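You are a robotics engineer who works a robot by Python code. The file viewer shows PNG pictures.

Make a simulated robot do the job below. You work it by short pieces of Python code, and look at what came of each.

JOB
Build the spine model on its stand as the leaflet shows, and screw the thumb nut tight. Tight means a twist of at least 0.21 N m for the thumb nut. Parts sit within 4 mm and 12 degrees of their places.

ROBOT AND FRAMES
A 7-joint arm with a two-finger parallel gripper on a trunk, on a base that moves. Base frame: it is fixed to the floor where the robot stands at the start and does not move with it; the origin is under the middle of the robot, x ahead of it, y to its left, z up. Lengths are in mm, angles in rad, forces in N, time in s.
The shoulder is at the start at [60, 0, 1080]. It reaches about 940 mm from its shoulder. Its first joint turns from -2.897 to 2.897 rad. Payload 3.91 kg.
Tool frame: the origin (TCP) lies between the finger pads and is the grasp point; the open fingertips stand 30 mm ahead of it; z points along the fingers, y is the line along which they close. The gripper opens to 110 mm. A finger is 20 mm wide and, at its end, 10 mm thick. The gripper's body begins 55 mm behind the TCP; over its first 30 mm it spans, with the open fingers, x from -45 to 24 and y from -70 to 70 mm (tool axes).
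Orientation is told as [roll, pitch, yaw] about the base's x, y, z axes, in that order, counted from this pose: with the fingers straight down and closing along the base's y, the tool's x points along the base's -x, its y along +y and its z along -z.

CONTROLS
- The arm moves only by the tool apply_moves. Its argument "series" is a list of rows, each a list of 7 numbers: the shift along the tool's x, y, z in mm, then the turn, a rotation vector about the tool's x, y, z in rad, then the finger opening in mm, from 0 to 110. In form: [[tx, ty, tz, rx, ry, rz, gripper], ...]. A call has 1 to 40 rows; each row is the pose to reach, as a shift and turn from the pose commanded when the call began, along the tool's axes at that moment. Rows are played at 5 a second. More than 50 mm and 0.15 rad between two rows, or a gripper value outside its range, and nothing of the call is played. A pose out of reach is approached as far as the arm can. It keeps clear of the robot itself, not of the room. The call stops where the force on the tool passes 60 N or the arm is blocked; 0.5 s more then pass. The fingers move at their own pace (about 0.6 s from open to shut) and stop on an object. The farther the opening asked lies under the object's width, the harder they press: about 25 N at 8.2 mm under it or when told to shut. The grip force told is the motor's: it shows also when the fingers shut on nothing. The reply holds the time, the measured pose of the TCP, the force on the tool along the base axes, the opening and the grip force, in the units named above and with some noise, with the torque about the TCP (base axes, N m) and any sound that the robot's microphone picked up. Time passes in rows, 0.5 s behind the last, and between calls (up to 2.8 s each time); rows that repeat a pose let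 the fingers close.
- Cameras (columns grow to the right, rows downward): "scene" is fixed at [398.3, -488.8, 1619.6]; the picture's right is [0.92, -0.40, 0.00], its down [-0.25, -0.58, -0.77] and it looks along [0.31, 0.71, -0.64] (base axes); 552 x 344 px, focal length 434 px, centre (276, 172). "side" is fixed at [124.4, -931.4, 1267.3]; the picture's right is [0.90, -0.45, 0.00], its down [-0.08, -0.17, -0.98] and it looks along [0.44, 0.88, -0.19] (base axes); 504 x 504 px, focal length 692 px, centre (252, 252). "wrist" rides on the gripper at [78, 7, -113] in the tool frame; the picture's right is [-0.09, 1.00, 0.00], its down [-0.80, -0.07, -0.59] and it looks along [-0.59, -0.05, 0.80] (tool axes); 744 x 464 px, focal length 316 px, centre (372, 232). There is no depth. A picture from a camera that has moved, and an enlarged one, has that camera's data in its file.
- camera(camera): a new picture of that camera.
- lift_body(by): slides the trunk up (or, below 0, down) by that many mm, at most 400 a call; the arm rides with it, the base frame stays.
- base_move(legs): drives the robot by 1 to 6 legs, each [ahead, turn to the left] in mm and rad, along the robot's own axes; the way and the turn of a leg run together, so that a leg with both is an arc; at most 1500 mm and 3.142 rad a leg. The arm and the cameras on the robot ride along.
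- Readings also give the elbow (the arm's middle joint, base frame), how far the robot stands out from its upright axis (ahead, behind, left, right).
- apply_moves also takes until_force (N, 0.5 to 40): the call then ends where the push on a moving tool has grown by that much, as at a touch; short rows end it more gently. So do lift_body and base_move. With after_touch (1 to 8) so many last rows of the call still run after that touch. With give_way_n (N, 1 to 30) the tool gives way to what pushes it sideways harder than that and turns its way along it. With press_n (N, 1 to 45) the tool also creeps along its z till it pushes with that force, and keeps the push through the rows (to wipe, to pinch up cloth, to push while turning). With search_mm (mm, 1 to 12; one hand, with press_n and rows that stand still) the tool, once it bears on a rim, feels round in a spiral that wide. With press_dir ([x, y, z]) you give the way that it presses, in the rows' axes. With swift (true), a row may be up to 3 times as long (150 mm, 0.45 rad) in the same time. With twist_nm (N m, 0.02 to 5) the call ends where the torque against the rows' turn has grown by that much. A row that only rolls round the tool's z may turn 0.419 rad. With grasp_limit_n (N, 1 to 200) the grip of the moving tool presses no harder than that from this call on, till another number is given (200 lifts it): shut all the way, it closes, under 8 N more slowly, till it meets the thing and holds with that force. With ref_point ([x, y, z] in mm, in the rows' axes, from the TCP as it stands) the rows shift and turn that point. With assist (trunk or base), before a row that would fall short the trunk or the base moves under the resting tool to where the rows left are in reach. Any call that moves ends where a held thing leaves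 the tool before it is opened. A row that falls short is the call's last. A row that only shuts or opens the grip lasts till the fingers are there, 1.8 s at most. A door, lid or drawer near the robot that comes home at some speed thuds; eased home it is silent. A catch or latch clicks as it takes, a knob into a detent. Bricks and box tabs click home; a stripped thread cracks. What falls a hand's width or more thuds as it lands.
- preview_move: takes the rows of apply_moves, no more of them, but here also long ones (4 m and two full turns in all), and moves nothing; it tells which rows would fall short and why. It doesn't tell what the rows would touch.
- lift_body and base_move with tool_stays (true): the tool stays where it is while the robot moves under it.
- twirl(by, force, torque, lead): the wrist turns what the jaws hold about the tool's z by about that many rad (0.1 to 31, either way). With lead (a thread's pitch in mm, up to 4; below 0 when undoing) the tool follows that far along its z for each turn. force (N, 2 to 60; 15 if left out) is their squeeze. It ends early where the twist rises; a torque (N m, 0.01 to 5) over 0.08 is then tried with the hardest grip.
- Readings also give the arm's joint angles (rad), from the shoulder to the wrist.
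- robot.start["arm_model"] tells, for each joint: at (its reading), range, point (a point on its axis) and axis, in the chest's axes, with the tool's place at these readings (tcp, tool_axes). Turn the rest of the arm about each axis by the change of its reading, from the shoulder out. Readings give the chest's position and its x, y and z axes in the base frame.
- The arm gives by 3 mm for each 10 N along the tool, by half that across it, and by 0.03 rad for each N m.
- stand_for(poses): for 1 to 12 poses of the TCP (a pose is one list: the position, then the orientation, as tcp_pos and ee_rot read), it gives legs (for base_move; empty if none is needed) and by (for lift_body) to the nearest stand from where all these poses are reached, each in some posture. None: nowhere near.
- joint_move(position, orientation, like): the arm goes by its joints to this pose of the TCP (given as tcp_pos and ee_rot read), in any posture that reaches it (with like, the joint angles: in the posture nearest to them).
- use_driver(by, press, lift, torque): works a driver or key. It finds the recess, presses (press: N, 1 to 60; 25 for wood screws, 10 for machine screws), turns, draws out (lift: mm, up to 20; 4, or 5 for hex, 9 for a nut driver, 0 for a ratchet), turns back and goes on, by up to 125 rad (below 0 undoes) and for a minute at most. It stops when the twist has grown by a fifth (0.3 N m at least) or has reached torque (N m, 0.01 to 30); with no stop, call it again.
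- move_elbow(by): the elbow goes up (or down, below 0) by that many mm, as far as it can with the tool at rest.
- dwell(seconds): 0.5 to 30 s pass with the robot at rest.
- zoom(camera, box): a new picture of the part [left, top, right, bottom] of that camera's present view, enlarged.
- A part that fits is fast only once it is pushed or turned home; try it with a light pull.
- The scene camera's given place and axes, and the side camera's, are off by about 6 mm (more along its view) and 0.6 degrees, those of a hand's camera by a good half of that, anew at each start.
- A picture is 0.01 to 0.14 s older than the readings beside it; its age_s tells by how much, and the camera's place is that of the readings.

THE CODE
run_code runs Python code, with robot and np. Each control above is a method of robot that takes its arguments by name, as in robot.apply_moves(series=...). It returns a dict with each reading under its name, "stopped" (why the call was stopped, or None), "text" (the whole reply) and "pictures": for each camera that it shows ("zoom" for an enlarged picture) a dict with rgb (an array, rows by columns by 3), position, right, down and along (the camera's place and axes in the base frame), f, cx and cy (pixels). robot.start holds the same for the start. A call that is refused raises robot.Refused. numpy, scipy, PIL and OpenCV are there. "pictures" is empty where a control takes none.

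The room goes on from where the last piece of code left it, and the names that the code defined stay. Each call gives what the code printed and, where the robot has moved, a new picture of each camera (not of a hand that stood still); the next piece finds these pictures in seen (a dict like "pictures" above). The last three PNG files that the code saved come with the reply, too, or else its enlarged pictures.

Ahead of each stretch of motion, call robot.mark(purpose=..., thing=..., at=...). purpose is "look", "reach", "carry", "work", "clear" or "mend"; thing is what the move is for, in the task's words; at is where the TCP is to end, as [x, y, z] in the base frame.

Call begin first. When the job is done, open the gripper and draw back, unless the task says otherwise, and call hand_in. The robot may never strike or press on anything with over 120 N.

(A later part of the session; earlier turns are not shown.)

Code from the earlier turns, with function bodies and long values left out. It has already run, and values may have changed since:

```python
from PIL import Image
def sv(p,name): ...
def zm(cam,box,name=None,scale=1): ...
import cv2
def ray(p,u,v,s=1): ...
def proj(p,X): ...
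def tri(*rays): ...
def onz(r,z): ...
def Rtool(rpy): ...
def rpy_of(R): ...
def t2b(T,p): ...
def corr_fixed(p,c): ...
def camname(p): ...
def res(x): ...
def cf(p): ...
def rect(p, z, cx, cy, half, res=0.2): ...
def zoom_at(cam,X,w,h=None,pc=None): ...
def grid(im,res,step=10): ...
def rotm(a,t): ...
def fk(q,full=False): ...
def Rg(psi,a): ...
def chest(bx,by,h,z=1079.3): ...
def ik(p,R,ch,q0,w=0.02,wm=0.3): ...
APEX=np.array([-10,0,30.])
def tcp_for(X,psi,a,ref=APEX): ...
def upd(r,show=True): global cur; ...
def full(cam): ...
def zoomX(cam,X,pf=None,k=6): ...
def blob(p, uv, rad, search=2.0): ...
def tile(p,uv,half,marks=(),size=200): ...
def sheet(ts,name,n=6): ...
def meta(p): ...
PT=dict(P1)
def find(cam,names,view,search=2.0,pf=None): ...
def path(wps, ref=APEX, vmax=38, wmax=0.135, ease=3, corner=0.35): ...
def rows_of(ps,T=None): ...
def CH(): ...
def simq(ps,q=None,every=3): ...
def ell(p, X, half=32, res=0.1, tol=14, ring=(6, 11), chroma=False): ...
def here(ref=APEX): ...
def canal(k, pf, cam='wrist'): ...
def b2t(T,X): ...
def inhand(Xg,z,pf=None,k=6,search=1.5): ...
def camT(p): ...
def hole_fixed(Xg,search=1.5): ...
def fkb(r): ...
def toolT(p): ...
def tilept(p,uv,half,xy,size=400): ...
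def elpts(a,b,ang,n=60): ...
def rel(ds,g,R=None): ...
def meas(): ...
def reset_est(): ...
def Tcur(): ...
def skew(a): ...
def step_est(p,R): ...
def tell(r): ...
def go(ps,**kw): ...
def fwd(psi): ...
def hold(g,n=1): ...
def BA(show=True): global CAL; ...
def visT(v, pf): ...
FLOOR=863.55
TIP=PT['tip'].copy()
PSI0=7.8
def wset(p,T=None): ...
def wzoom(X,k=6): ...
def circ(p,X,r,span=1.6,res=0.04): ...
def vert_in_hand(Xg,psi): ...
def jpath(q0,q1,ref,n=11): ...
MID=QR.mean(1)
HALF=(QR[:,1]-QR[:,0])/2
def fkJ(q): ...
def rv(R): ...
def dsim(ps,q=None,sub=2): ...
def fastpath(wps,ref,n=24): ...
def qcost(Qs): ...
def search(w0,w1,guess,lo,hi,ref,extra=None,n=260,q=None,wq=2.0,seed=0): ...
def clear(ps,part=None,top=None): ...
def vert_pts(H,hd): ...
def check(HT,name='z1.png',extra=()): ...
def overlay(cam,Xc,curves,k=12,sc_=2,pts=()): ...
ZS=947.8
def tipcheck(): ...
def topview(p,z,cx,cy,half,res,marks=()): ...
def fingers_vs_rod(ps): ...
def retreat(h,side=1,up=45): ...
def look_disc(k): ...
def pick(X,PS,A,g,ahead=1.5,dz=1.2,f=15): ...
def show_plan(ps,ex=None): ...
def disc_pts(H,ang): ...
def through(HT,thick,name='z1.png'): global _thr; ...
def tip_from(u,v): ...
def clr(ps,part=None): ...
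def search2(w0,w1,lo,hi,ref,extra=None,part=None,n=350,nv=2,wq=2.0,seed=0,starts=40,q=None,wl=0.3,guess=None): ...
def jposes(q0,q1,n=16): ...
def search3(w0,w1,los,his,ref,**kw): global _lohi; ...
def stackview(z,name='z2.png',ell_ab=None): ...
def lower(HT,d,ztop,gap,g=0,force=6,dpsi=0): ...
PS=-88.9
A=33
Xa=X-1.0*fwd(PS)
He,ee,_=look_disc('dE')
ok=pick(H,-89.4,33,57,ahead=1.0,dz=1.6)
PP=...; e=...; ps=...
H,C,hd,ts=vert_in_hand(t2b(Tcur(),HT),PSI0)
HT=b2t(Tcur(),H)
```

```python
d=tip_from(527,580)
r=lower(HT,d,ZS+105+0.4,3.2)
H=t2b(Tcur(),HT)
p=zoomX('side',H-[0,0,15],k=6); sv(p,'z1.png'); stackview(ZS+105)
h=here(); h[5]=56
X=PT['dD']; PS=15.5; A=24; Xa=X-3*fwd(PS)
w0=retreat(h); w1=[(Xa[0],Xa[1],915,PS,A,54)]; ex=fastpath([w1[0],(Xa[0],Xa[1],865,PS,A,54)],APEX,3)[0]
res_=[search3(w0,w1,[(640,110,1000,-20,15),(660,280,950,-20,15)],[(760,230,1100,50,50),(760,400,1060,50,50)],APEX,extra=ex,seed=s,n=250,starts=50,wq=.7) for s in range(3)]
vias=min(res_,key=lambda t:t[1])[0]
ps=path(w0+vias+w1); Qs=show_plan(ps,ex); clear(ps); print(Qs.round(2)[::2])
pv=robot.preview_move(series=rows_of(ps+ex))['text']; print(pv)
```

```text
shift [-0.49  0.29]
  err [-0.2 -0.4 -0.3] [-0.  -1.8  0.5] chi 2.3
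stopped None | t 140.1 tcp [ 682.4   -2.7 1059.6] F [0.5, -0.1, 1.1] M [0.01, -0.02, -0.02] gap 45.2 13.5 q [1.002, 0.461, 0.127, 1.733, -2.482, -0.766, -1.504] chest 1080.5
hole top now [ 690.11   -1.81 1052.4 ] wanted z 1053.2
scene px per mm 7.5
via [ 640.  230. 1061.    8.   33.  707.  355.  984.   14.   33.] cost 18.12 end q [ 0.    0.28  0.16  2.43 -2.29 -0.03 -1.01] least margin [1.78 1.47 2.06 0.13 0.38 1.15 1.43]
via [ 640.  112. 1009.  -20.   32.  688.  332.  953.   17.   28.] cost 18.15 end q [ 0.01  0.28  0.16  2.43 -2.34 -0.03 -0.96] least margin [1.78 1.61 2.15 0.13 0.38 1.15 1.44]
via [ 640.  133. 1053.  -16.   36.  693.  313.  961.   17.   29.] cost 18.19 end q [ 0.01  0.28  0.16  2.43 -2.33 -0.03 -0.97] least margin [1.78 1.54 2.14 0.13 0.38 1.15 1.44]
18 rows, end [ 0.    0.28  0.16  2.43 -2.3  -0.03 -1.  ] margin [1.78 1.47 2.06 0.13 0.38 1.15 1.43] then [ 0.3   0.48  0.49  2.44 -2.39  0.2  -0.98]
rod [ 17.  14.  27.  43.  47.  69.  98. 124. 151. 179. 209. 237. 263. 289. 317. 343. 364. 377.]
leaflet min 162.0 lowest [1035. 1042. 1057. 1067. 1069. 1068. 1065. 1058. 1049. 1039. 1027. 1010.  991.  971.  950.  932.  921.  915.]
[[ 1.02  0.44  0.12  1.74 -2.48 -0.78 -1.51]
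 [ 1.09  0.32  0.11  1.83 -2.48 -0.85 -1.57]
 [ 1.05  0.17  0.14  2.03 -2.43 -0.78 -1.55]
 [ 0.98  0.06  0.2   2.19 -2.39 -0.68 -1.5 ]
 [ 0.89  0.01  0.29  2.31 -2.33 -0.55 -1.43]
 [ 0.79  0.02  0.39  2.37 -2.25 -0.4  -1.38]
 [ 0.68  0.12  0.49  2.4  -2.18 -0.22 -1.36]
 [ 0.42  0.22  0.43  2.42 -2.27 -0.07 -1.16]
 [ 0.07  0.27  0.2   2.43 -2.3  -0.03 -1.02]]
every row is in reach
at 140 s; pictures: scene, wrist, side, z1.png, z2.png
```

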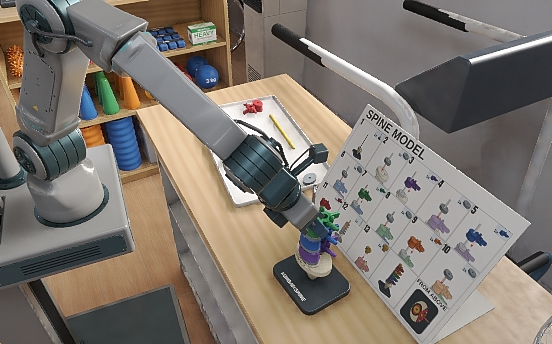

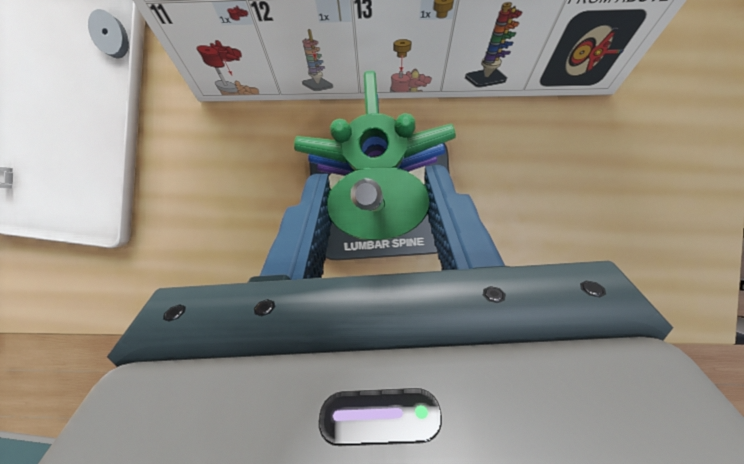

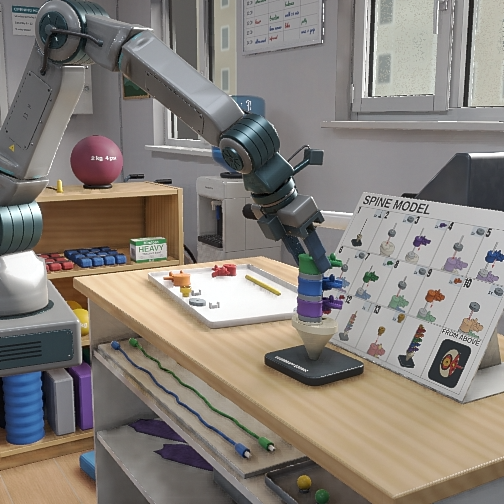

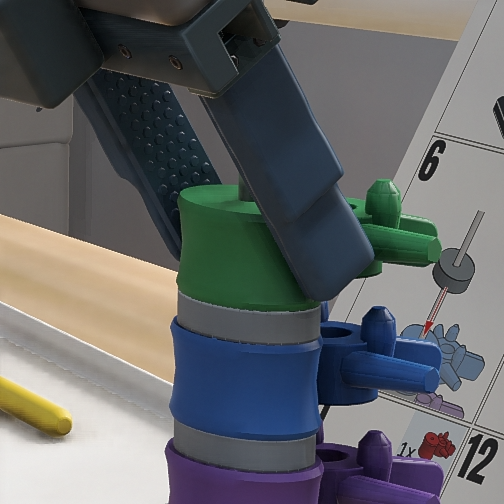

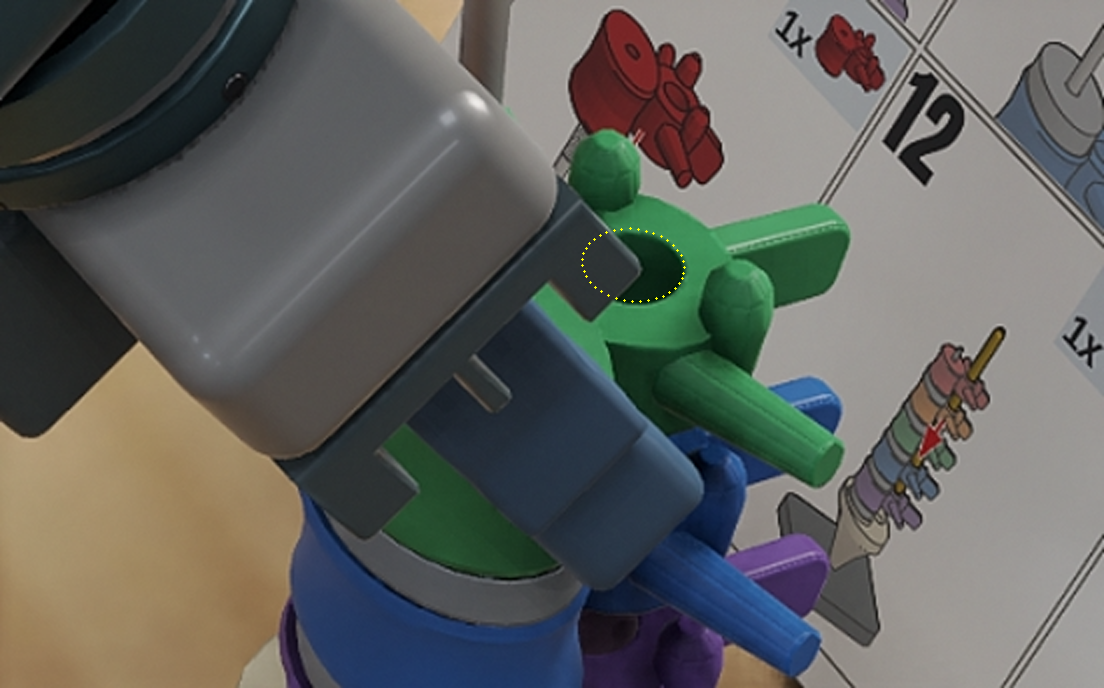

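```python
robot.mark(purpose='clear',thing='green vertebra',at=list(map(float,ps[3][0])))
r=go(hold(56))
robot.mark(purpose='reach',thing='fourth disc',at=list(map(float,tcp_for((Xa[0],Xa[1],865),PS,A)[0])))
r=go(ps)
H,e,ts=look_disc('dD'); print(here())
Image.fromarray(topview(wzoom(H,2),FLOOR+14,H[0],H[1],70,0.2)).save('z1.png')
stackview(ZS+105)
```

```text
err [ 0.2 -0.1 -0.8] [ 0.4 -2.  -0.9] chi 4.5
stopped None | t 140.7 tcp [ 682.5   -2.7 1059.3] F [-1.1, 0.9, 0.3] M [-0.03, 0.0, -0.01] gap 56.3 0.0 q [1.004, 0.463, 0.129, 1.735, -2.48, -0.764, -1.508] chest 1080.4
    ['mean force: [-0.04, -0.01, 0.56]']
  err [-1.2  1.3 -0.8] [-3.4 -2.8  4.4] chi 20.0
stopped None | t 144.8 tcp [667.4 450.6 945.8] F [1.1, -0.8, 0.0] M [-0.01, -0.02, 0.0] gap 54.3 0.0 q [-0.003, 0.279, 0.157, 2.438, -2.176, -0.021, -1.121] chest 1080.5
dD seen [673.92 451.59 872.56] map [674.21 451.19 872.56] 3.38 71
{'c': array([673.99, 451.65]), 'a': np.float64(23.42), 'b': np.float64(15.84), 'ang': np.float64(-75.1), 'inl': 106}
[670.36753541 451.32574719 914.29681209  15.64381754  24.05679578  54.3       ]
scene px per mm 7.5
at 145 s; pictures: scene, wrist, side, z1.png, z2.png
```

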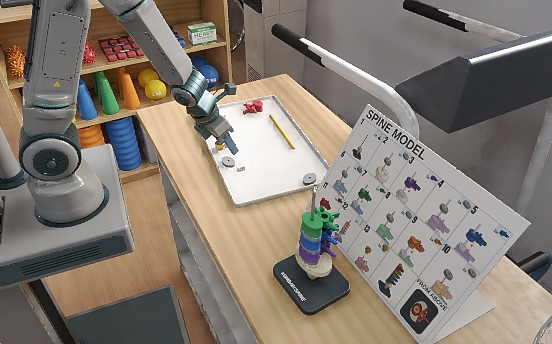

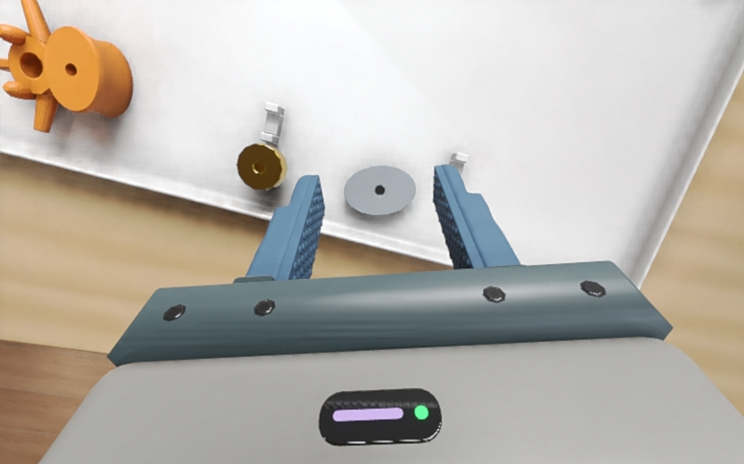

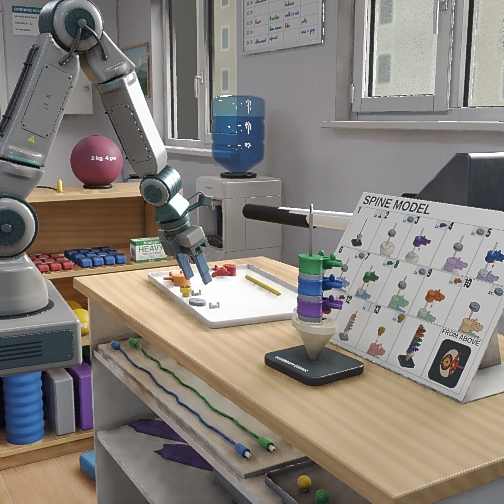

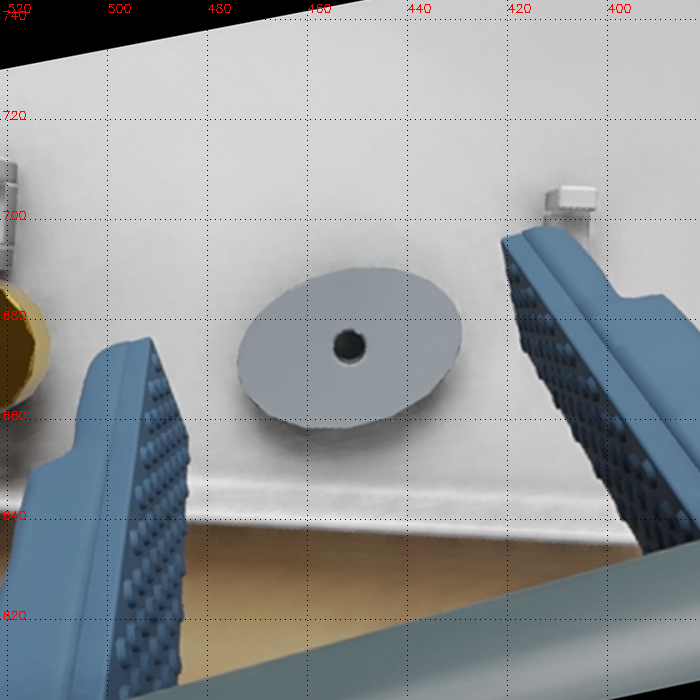

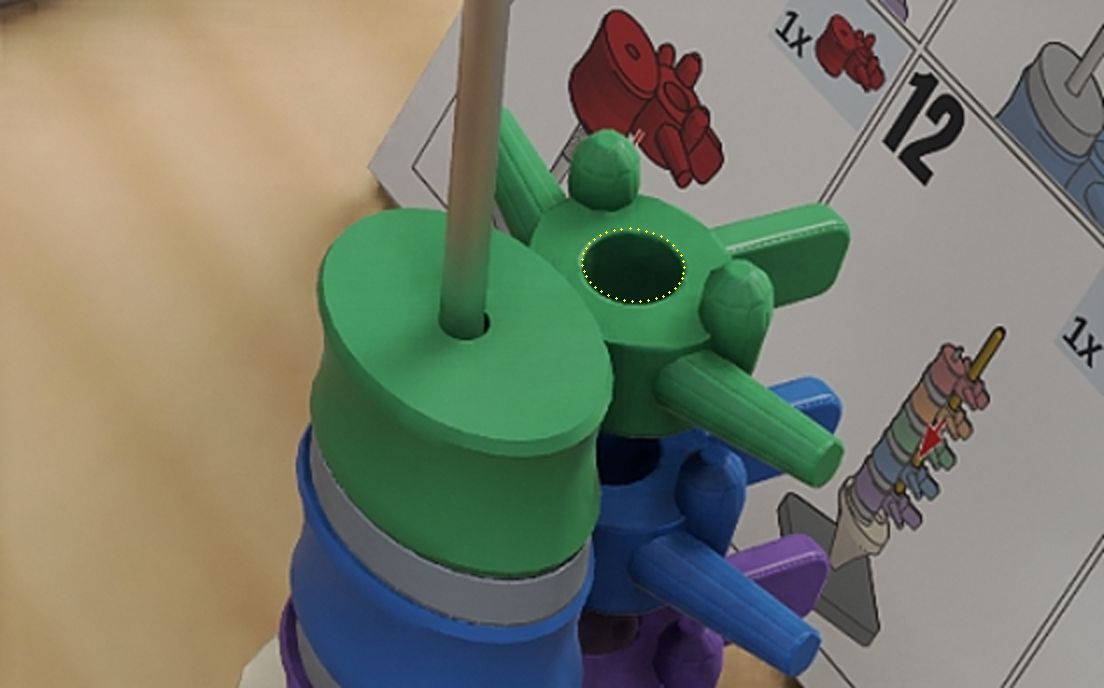

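```python
PS=15.0
ok=pick(H+0.9*fwd(PS+90),PS,24,54,ahead=3,dz=1.6)
if ok:
    H,r1,n1,i1=circ(wzoom(H),H,3.4,span=2.4); HT=b2t(Tcur(),H); print(H,HT,r1,n1,here())
    im=rect(cf(wzoom(H,3.5)),H[2],H[0],H[1],32,0.1).copy()
    for q in elpts(23.2,16,PS+90,80): cv2.circle(im,(int(320-q[1]/.1),int(320-q[0]/.1)),1,(255,0,0),-1)
    Image.fromarray(im).save('z1.png')
    DP=np.vstack([disc_pts(H,PS+90),b2t(Tcur(),H-[0,0,9])])
    h=here(HT); h[5]=0; PP=PSI0; e=TIP+[0.8,0,9+5]
    w0=[h,(h[0],h[1],940,h[3],A,0)]; w1=[(e[0],e[1]+50,e[2]+20,PP,A,0),(*e,PP,A,0)]
    ex=fastpath([(*e,PP,A,0),(e[0],e[1],ZS+114,PP,A,0)],HT,6)[0]
    res_=[search3(w0,w1,[(670,280,980,-10,18),(670,110,1080,-10,18)],[(760,400,1100,40,42),(750,240,1190,40,42)],HT,extra=ex,part=DP,seed=s,n=200,starts=40,wq=.7) for s in range(2)]
    vias=min(res_,key=lambda t:t[1])[0]
    ps=path(w0+vias+w1,ref=HT); Qs=show_plan(ps,ex); clear(ps,DP); print(Qs.round(2)[::2])
    pv=robot.preview_move(series=rows_of(ps+ex))['text']; print(pv)
```

```text
err [1.3 0.  2.3] [ 4.2 -6.9  4.2] chi 60.3
stopped None | t 147.2 tcp [669.1 450.9 899. ] F [0.2, 0.7, -0.9] M [0.0, -0.04, -0.02] gap 54.3 0.2 q [0.311, 0.471, 0.508, 2.447, -2.381, 0.206, -0.972] chest 1080.3
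  err [-0.2 -1.  -0.8] [ 1.6  0.8 -6.5] chi 24.2
stopped None | t 148.1 tcp [669.  450.4 898.5] F [-0.3, -0.1, -0.2] M [-0.01, 0.0, 0.0] gap 45.9 14.7 q [0.314, 0.471, 0.511, 2.45, -2.379, 0.209, -0.969] chest 1080.2
    ['mean force: [-0.08, 0.03, 0.56]']
[673.66860081 451.46275363 872.55910263] [-6.3730814   0.2228061  25.63272611] 3.386982089953723 68 [672.16202111 451.30685938 867.08341299  15.03286482  24.43547663  45.9       ]
via [ 670.  388. 1064.   37.   27.  747.  167. 1190.   40.   42.] cost 14.68 end q [ 0.43  0.43 -0.59  1.46 -2.48 -1.2  -1.34] least margin [2.43 1.48 1.97 0.12 0.34 0.8  1.36]
via [ 699.  324.  987.   -9.   27.  750.  155. 1190.   40.   39.] cost 14.32 end q [ 0.36  0.46 -0.72  1.46 -2.42 -1.23 -1.37] least margin [2.49 1.56 1.84 0.12 0.4  0.76 1.44]
19 rows, end [ 0.35  0.46 -0.73  1.46 -2.41 -1.24 -1.38] margin [2.5  1.56 1.83 0.12 0.41 0.77 1.44] then [ 0.37  0.53 -0.68  1.62 -2.32 -1.06 -1.52]
rod [382. 380. 364. 339. 308. 278. 249. 219. 188. 156. 128. 106.  94.  92.  70.  38.  18.  13.   5.]
leaflet min 142.0 lowest [ 876.  888.  914.  939.  958.  977.  999. 1022. 1046. 1071. 1097. 1120. 1141. 1159. 1167. 1161. 1153. 1146. 1142.]
[[ 0.28  0.42  0.47  2.45 -2.34  0.16 -0.99]
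 [-0.18  0.23 -0.1   2.43 -2.24 -0.09 -1.01]
 [-0.36  0.16 -0.45  2.38 -2.44 -0.19 -0.78]
 [-0.21  0.11 -0.48  2.29 -2.44 -0.34 -0.97]
 [-0.08  0.1  -0.52  2.15 -2.39 -0.57 -1.23]
 [ 0.05  0.16 -0.56  1.94 -2.35 -0.88 -1.47]
 [ 0.17  0.25 -0.61  1.71 -2.35 -1.14 -1.56]
 [ 0.23  0.31 -0.67  1.58 -2.41 -1.22 -1.47]
 [ 0.28  0.39 -0.73  1.52 -2.45 -1.21 -1.34]
 [ 0.35  0.46 -0.73  1.46 -2.41 -1.24 -1.38]]
every row is in reach
at 148 s; pictures: scene, wrist, side, z1.png
```

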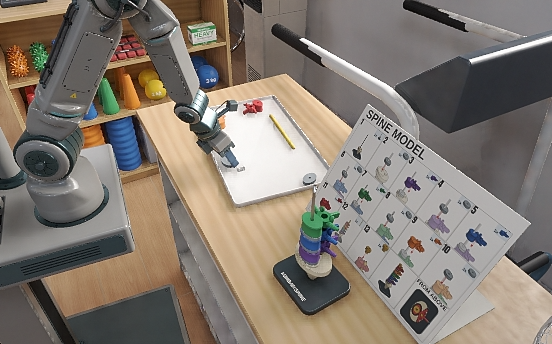

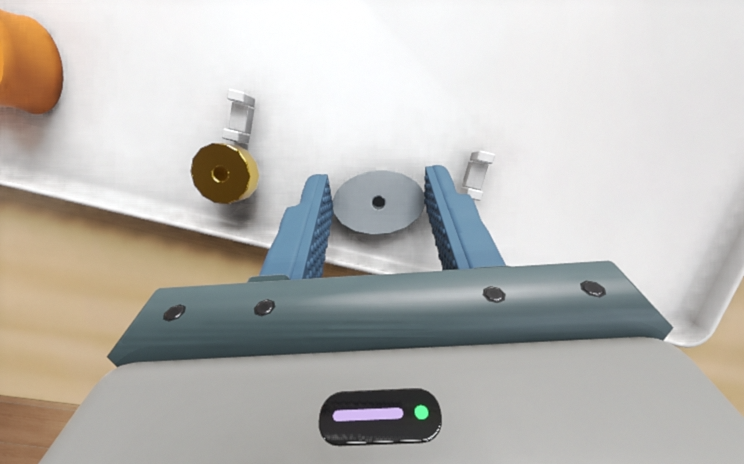

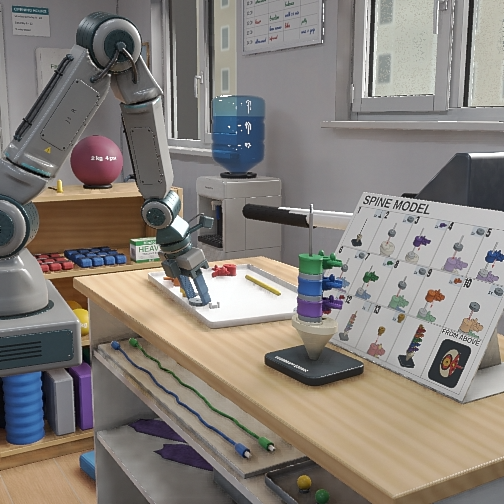

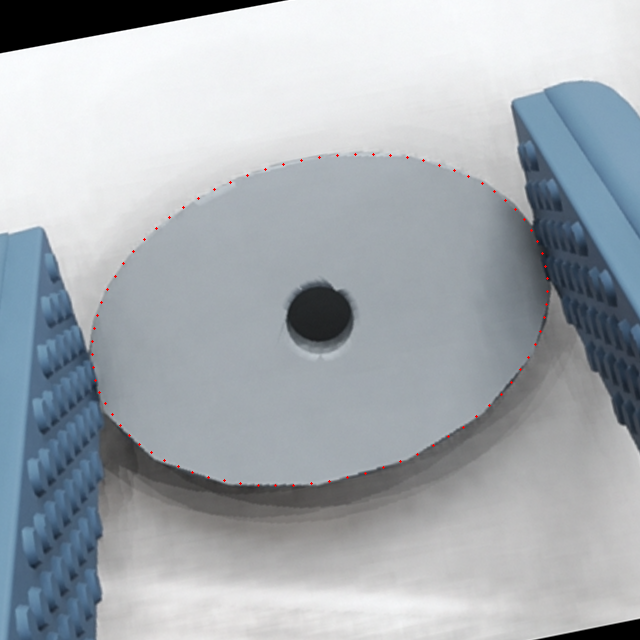

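```python
A=24.4
w1=[(e[0],e[1]+50,e[2]+20,PP,A,0),(*e,PP,A,0)]
cands=[[(700,250,1100,12,25,0)],[(700,250,1100,20,32,0)],[(715,230,1110,25,36,0)],[(700,330,1010,5,27,0),(725,170,1150,25,36,0)]]
best=None
for v in cands:
    p_=path(w0+v+w1,ref=HT); Qs=show_plan(p_,ex); m=(HALF-np.abs(Qs-MID)).min(0)[4]
    if best is None or (best[0]<0.3 and m>best[0]): best=(m,p_)
ps=best[1]; clear(ps,DP)
pv=robot.preview_move(series=rows_of(ps+ex))['text']; print(pv); assert pv.startswith('every')
robot.mark(purpose='carry',thing='fourth disc',at=list(map(float,tcp_for((TIP[0],TIP[1],ZS+114),PP,A,HT)[0])))
r=go(ps)
H,r1,n1,i1=circ(wzoom(t2b(Tcur(),HT)),t2b(Tcur(),HT),3.4,span=1.0); print('hole moved in hand',(b2t(Tcur(),H)-HT).round(2))
through(HT,9); check(HT,'z2.png')
```

```text
18 rows, end [ 0.42  0.44 -0.62  1.46 -2.46 -1.21 -1.35] margin [2.45 1.52 1.94 0.12 0.18 0.8  1.65] then [ 0.44  0.5  -0.58  1.62 -2.37 -1.02 -1.48]
18 rows, end [ 0.55  0.4  -0.42  1.46 -2.55 -1.17 -1.29] margin [2.31 1.5  2.1  0.12 0.27 0.84 1.71] then [ 0.57  0.47 -0.39  1.62 -2.48 -0.98 -1.42]
18 rows, end [ 0.65  0.39 -0.28  1.46 -2.61 -1.14 -1.25] margin [2.21 1.53 2.1  0.12 0.23 0.86 1.64] then [ 0.67  0.45 -0.25  1.62 -2.55 -0.95 -1.37]
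18 rows, end [ 0.41  0.44 -0.64  1.46 -2.45 -1.21 -1.35] margin [2.46 1.55 1.93 0.12 0.37 0.8  1.59] then [ 0.43  0.51 -0.59  1.62 -2.37 -1.03 -1.49]
rod [382. 380. 363. 339. 310. 280. 249. 217. 186. 154. 125. 102.  89.  64.  31.  18.  13.   5.]
leaflet min 148.0 lowest [ 876.  888.  916.  944.  967.  987. 1008. 1030. 1052. 1075. 1096. 1115. 1133. 1147. 1153. 1152. 1146. 1142.]
every row is in reach
  err [1.2 0.1 0.2] [-0.6  5.1  0.4] chi 13.1
stopped None | t 152.2 tcp [ 686.4   -2.3 1177. ] F [0.4, 0.1, -0.5] M [0.02, -0.02, 0.01] gap 45.8 14.9 q [0.393, 0.445, -0.656, 1.454, -2.445, -1.218, -1.354] chest 1080.3
hole moved in hand [ 0.07 -0.03  0.03]
hole [ 691.13   -1.83 1151.01] to tip by the map [ -1.77  -0.11 -14.16] aim pixel [255. 194.]
hole by estimate [ 691.13   -1.83 1151.01] to tip [ -1.77  -0.11 -14.16]
at 152 s; pictures: scene, wrist, side, z1.png, z2.png
```

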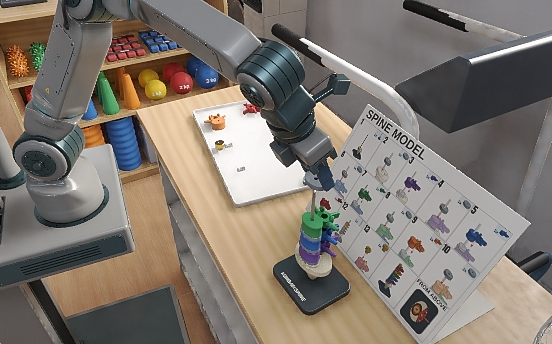

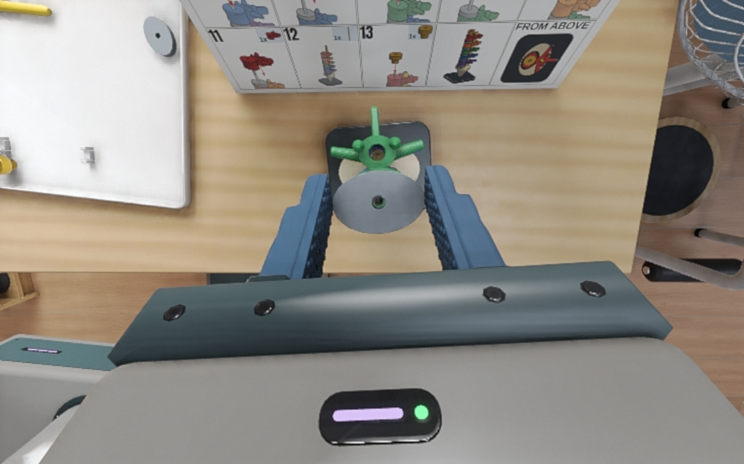

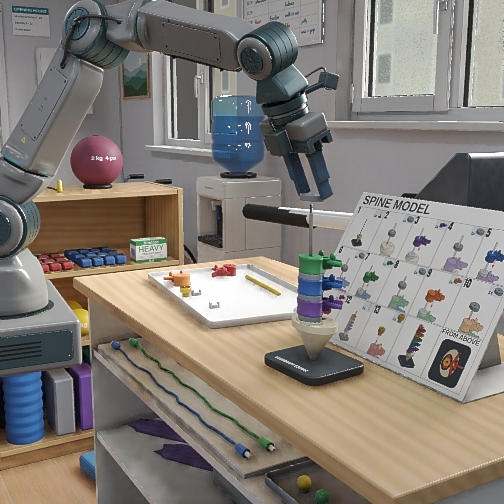

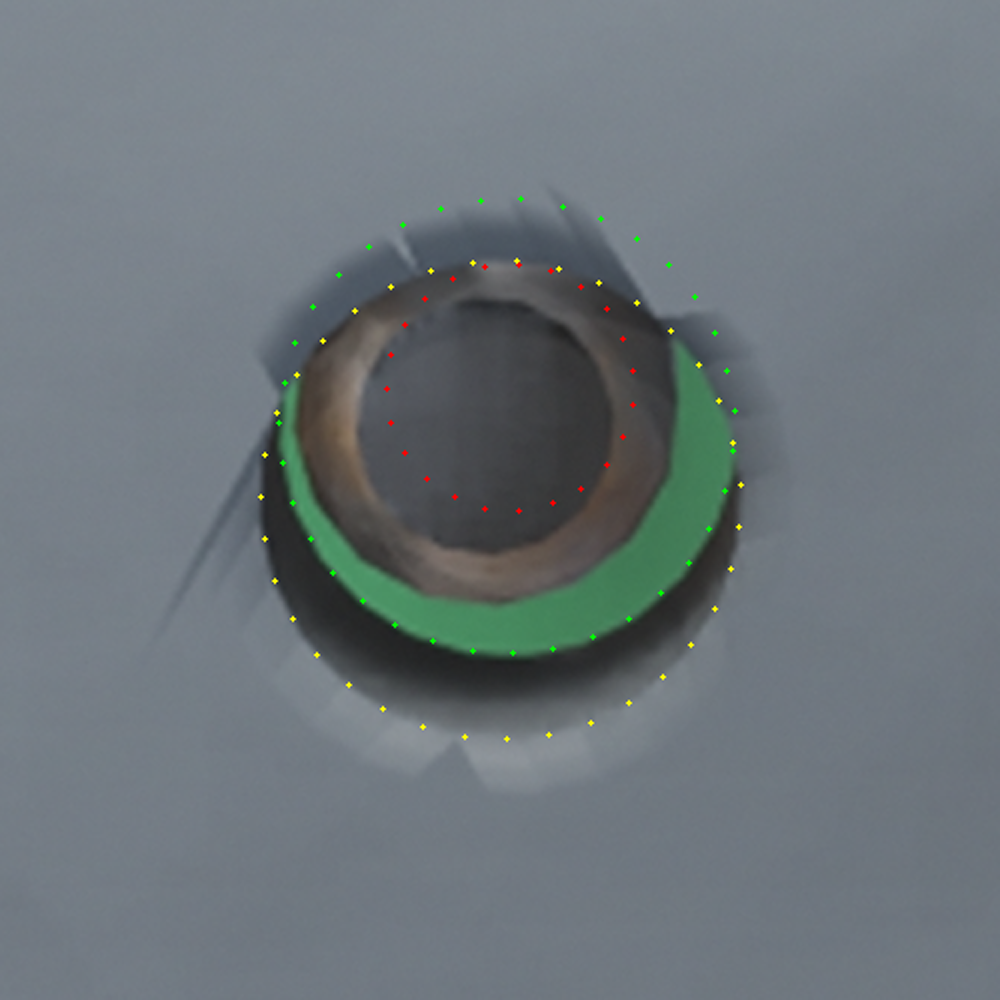

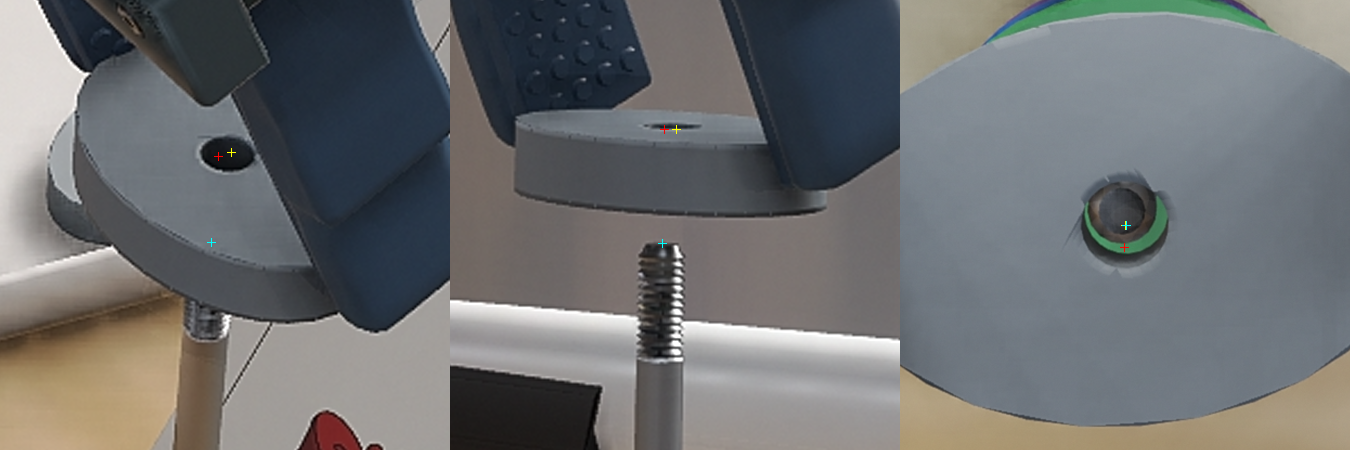

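```python
d=tip_from(485,426)
r=lower(HT,d,ZS+114-0.3,5.3)
H=t2b(Tcur(),HT)
p=zoomX('side',H-[0,0,0],k=5); sv(p,'z1.png')
h=here(); h[5]=55; h[2]+=0.4
X=PT['orange']; PS=94.1; A=33; Xa=X-1.0*fwd(PS)
w0=retreat(h); w1=[(Xa[0],Xa[1],925,PS,A,55)]; ex=fastpath([w1[0],(Xa[0],Xa[1],865,PS,A,55)],APEX,3)[0]
res_=[search3(w0,w1,[(650,150,1020,10,22),(680,380,960,40,22)],[(760,300,1110,70,48),(760,520,1040,94,48)],APEX,extra=ex,seed=s,n=200,starts=40,wq=.7) for s in range(2)]
vias=min(res_,key=lambda t:t[1])[0]
ps=path(w0+vias+w1); Qs=show_plan(ps,ex); clear(ps); print(Qs.round(2)[::2])
pv=robot.preview_move(series=rows_of(ps+ex))['text']; print(pv)
```

```text
shift [-0.61  0.36]
  err [-0.5  0.1 -0.2] [-0.4  2.3  0.1] chi 3.6
stopped None | t 157.0 tcp [ 685.5   -1.8 1086.8] F [0.7, 0.8, 0.3] M [0.02, -0.06, 0.03] gap 45.8 14.3 q [0.414, 0.508, -0.609, 1.623, -2.354, -1.031, -1.499] chest 1080.3
hole top now [ 690.16   -1.39 1060.76] wanted z 1061.5
via [ 650.  212. 1051.   47.   32.  702.  472.  972.   93.   30.] cost 7.21 end q [-0.28  0.53  0.02  1.98 -2.23 -0.73 -2.1 ] least margin [2.43 1.52 1.91 0.44 0.41 0.93 0.83]
via [ 652.  245. 1038.   55.   33.  684.  420.  987.   91.   32.] cost 7.18 end q [-0.29  0.53  0.01  1.98 -2.23 -0.73 -2.1 ] least margin [2.43 1.52 1.91 0.44 0.41 0.93 0.76]
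22 rows, end [-0.29  0.53  0.01  1.98 -2.23 -0.73 -2.1 ] margin [2.43 1.52 1.9  0.44 0.41 0.94 0.77] then [-0.25  0.66  0.07  1.98 -2.13 -0.63 -2.25]
rod [ 15.  14.  28.  39.  44.  71.  89. 106. 118. 134. 160. 194. 210. 234. 260. 290. 321. 355. 389. 420. 445. 460.]
leaflet min 168.0 lowest [1062. 1069. 1084. 1091. 1083. 1075. 1065. 1055. 1045. 1035. 1024. 1014. 1004.  994.  983.  973.  963.  953.  943.  934.  928.  925.]
[[ 0.42  0.49 -0.62  1.63 -2.36 -1.04 -1.51]
 [ 0.42  0.36 -0.66  1.73 -2.43 -1.07 -1.53]
 [ 0.36  0.24 -0.61  1.91 -2.45 -1.03 -1.68]
 [ 0.31  0.19 -0.53  2.02 -2.42 -1.02 -1.87]
 [ 0.26  0.19 -0.45  2.09 -2.4  -1.03 -2.03]
 [ 0.19  0.23 -0.36  2.12 -2.39 -1.03 -2.16]
 [ 0.1   0.27 -0.26  2.12 -2.39 -1.01 -2.23]
 [-0.    0.32 -0.18  2.12 -2.36 -0.95 -2.23]
 [-0.1   0.39 -0.1   2.09 -2.32 -0.88 -2.21]
 [-0.2   0.46 -0.03  2.04 -2.27 -0.8  -2.16]
 [-0.27  0.52  0.01  1.99 -2.23 -0.74 -2.11]]
every row is in reach
at 157 s; pictures: scene, wrist, side, z1.png
```

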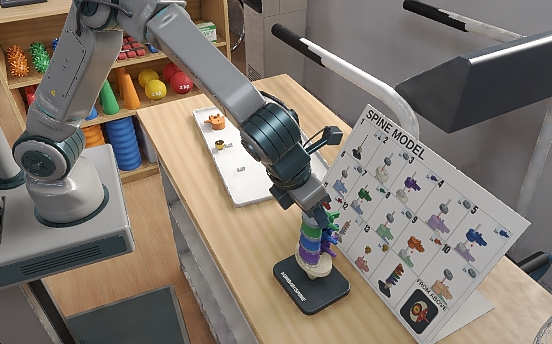

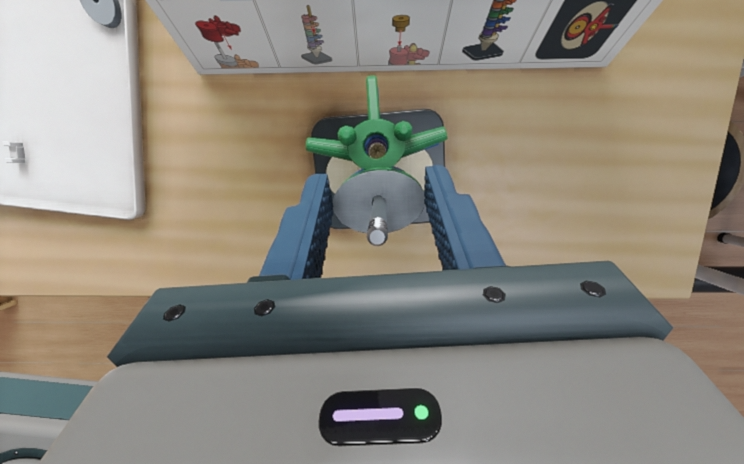

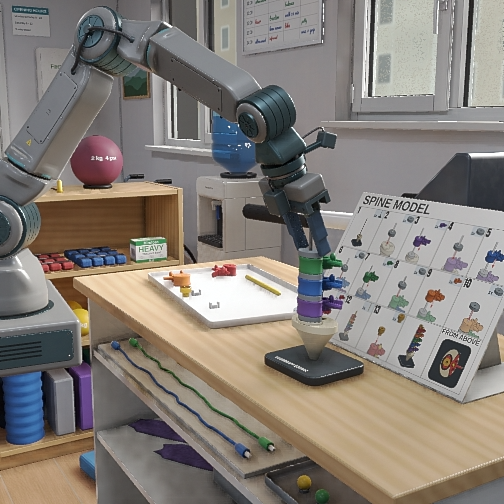

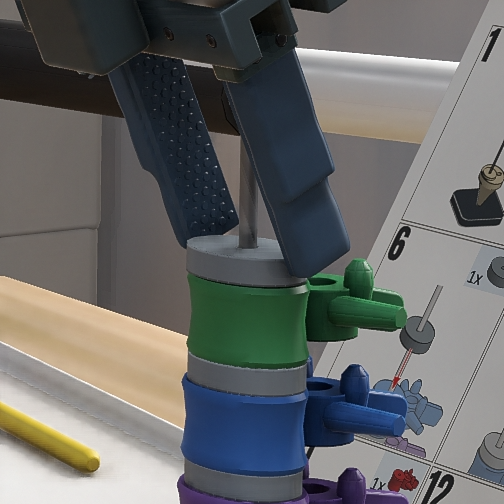

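```python
Xc=np.array([*PT['sacr_hole'][:2],ZS+100]); p=wzoom(Xc,10); sv(p,'z3.png')
robot.mark(purpose='clear',thing='fourth disc',at=list(map(float,ps[3][0])))
r=go(hold(55))
robot.mark(purpose='reach',thing='orange vertebra',at=list(map(float,tcp_for((Xa[0],Xa[1],865),PS,A)[0])))
r=go(ps)
H,C,hd,ts=vert_in_hand(PT['orange'],PS); e,im=ell(wzoom(H,3.5),H,tol=10); print(e,PT['orange'])
stackview(ZS+114,ell_ab=(23.2,16))
```

```text
err [-0.2  0.  -0.3] [-0.1  1.2 -0.2] chi 1.2
stopped None | t 157.5 tcp [ 685.4   -1.8 1086.6] F [0.8, 0.5, -0.3] M [0.0, -0.05, 0.0] gap 54.7 0.0 q [0.414, 0.508, -0.609, 1.623, -2.354, -1.031, -1.499] chest 1080.2
    ['mean force: [0.28, -0.11, -0.01]']
  err [ 1.1  0.1 -1.4] [-6.1  2.4  0.2] chi 5.9
stopped None | t 162.4 tcp [708.7 626.2 954.4] F [-0.9, -0.2, -0.6] M [0.0, 0.0, 0.0] gap 54.7 0.0 q [-0.298, 0.538, 0.005, 1.97, -2.238, -0.735, -2.089] chest 1079.9
hole [707.33 635.19 889.58] 3.35 91 canal [705.38 663.17 884.58] 6.79 58 dist 28.05 heading 93.99 less hand -0.11
{'c': array([707.46, 635.09]), 'a': np.float64(21.79), 'b': np.float64(15.31), 'ang': np.float64(4.3), 'inl': 114} [707.19153701 635.08775502 889.57707563]
scene px per mm 7.6
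at 162 s; pictures: scene, wrist, side, z3.png, z2.png
```

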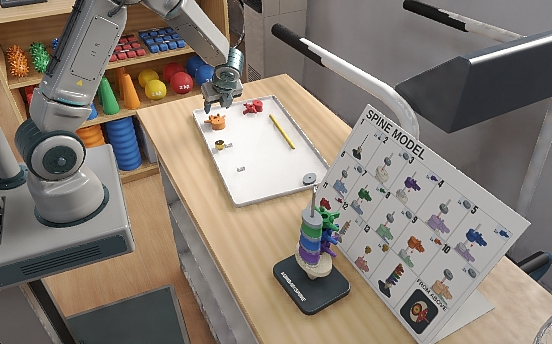

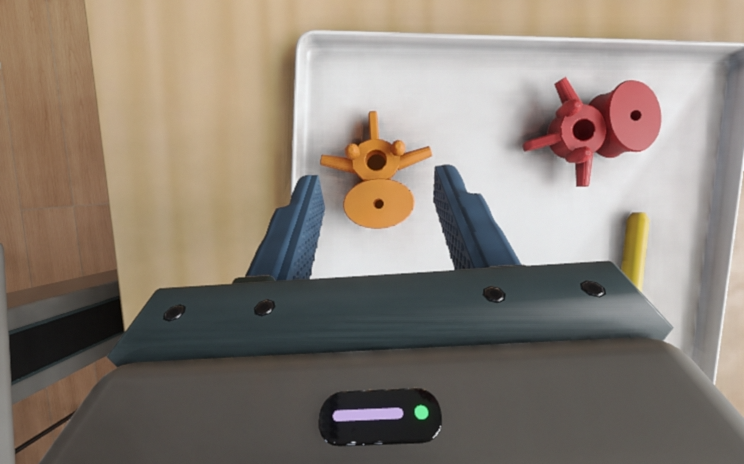

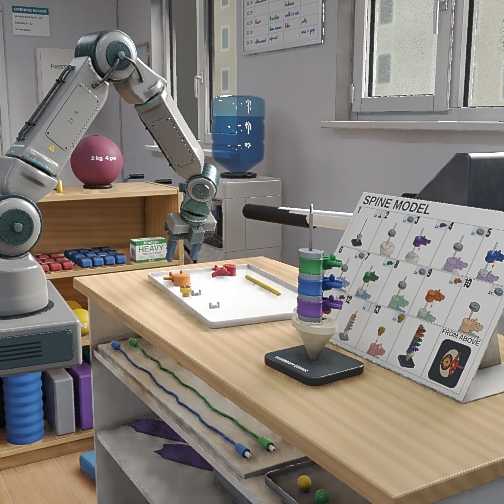

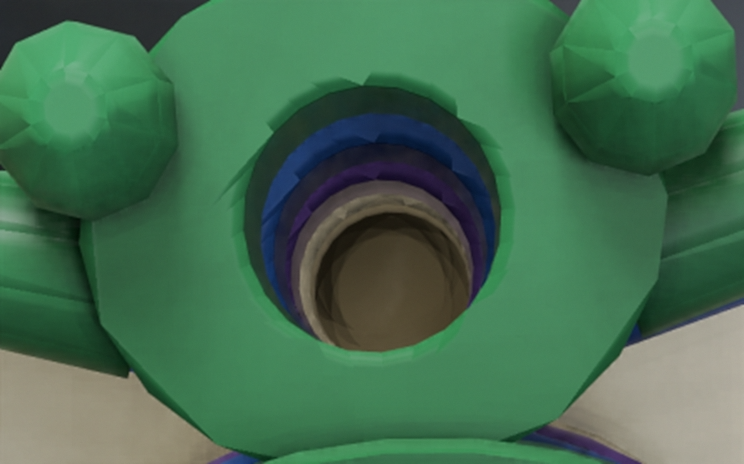

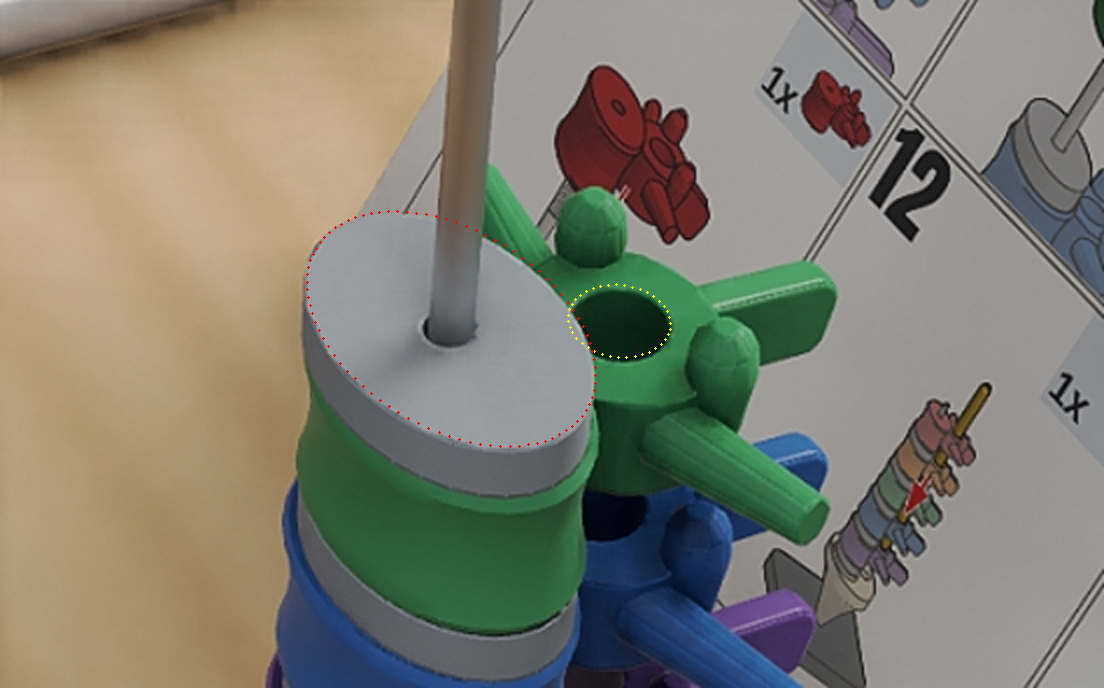

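```python
ok=pick(H,94.1,33,54.7,ahead=1.0,dz=2.2)
if ok:
    H,C,hd,ts=vert_in_hand(H,PS); print(here())
    HT=b2t(Tcur(),H); CT=b2t(Tcur(),C); DPSI=hd-here()[3]; VP=vert_pts(H,hd)
    h=here(HT); h[5]=0; PP=PSI0-DPSI; e=TIP+[0.8,0,26+5]
    w0=[h,(h[0],h[1],975,h[3],A,0)]; w1=[(e[0],e[1]+50,e[2]+20,PP,A,0),(*e,PP,A,0)]
    ex=fastpath([(*e,PP,A,0),(e[0],e[1],ZS+140,PP,A,0)],HT,6)[0]
    ps=path(w0+[(715,280,1130,45,33,0)]+w1,ref=HT); Qs=show_plan(ps,ex); clear(ps,VP)
    pv=robot.preview_move(series=rows_of(ps+ex))['text']; print(pv)
    assert pv.startswith('every') and (HALF-np.abs(Qs-MID)).min()>0.25 and abs(DPSI)<3 and 40<cur['finger_gap']<46
    robot.mark(purpose='carry',thing='orange vertebra',at=list(map(float,tcp_for((TIP[0],TIP[1],ZS+140),PP,A,HT)[0])))
    r=go(ps)
    H,C,hd,ts=vert_in_hand(t2b(Tcur(),HT),PSI0); HT=b2t(Tcur(),H); CT=b2t(Tcur(),C)
    through(HT,26); check(HT,'z2.png',extra=[C])
```

```text
err [1.  0.1 0.5] [ 2.7 -1.4 -0.2] chi 6.7
stopped None | t 165.1 tcp [708.5 626.4 896.6] F [0.0, 0.0, -0.4] M [0.02, 0.02, 0.0] gap 54.7 0.0 q [-0.25, 0.66, 0.063, 1.981, -2.133, -0.637, -2.246] chest 1079.9
  err [0.4 0.  0.3] [ 1.2 -0.7 -0.2] chi 1.9
stopped None | t 165.9 tcp [708.7 626.4 896.8] F [-0.4, -0.7, 0.2] M [0.01, -0.01, 0.03] gap 43.2 14.0 q [-0.25, 0.66, 0.063, 1.981, -2.133, -0.637, -2.246] chest 1079.9
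    ['mean force: [0.25, 0.46, 0.39]']
hole [708.25 635.54 889.58] 3.37 73 canal [705.94 663.51 884.58] 6.79 58 dist 28.06 heading 94.73 less hand 0.64
[708.17838036 634.36931254 866.19360965  94.0879559   33.11164443  43.2       ]
22 rows, end [ 0.44  0.4  -0.63  1.56 -2.29 -1.14 -1.48] margin [2.42 1.43 1.93 0.47 0.46 0.86 0.79] then [ 0.47  0.47 -0.58  1.7  -2.18 -1.   -1.65]
rod [465. 463. 441. 414. 386. 361. 337. 313. 291. 266. 233. 202. 175. 151. 125. 102.  87.  61.  27.  16.  10.   5.]
leaflet min 151.0 lowest [ 876.  888.  915.  942.  964.  984. 1003. 1020. 1035. 1049. 1062. 1076. 1089. 1101. 1114. 1125. 1135. 1142. 1148. 1151. 1146. 1142.]
every row is in reach
  err [-2.4  0.4 -1.8] [4.2 0.7 2.8] chi 10.0
stopped None | t 170.8 tcp [ 679.1   -2.6 1173.6] F [-0.5, 0.3, -0.4] M [0.0, 0.03, 0.02] gap 43.1 14.1 q [0.438, 0.396, -0.634, 1.569, -2.292, -1.147, -1.491] chest 1080.0
hole [ 688.21   -1.63 1166.36] 3.36 89 canal [ 716.06    2.36 1161.36] 6.8 59 dist 28.14 heading 8.15 less hand 0.85
hole [ 688.21   -1.63 1166.36] to tip by the map [  1.15  -0.3  -29.51] aim pixel [278. 286.]
hole by estimate [ 688.21   -1.63 1166.36] to tip [  1.15  -0.3  -29.51]
at 171 s; pictures: scene, wrist, side, z1.png, z2.png
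```

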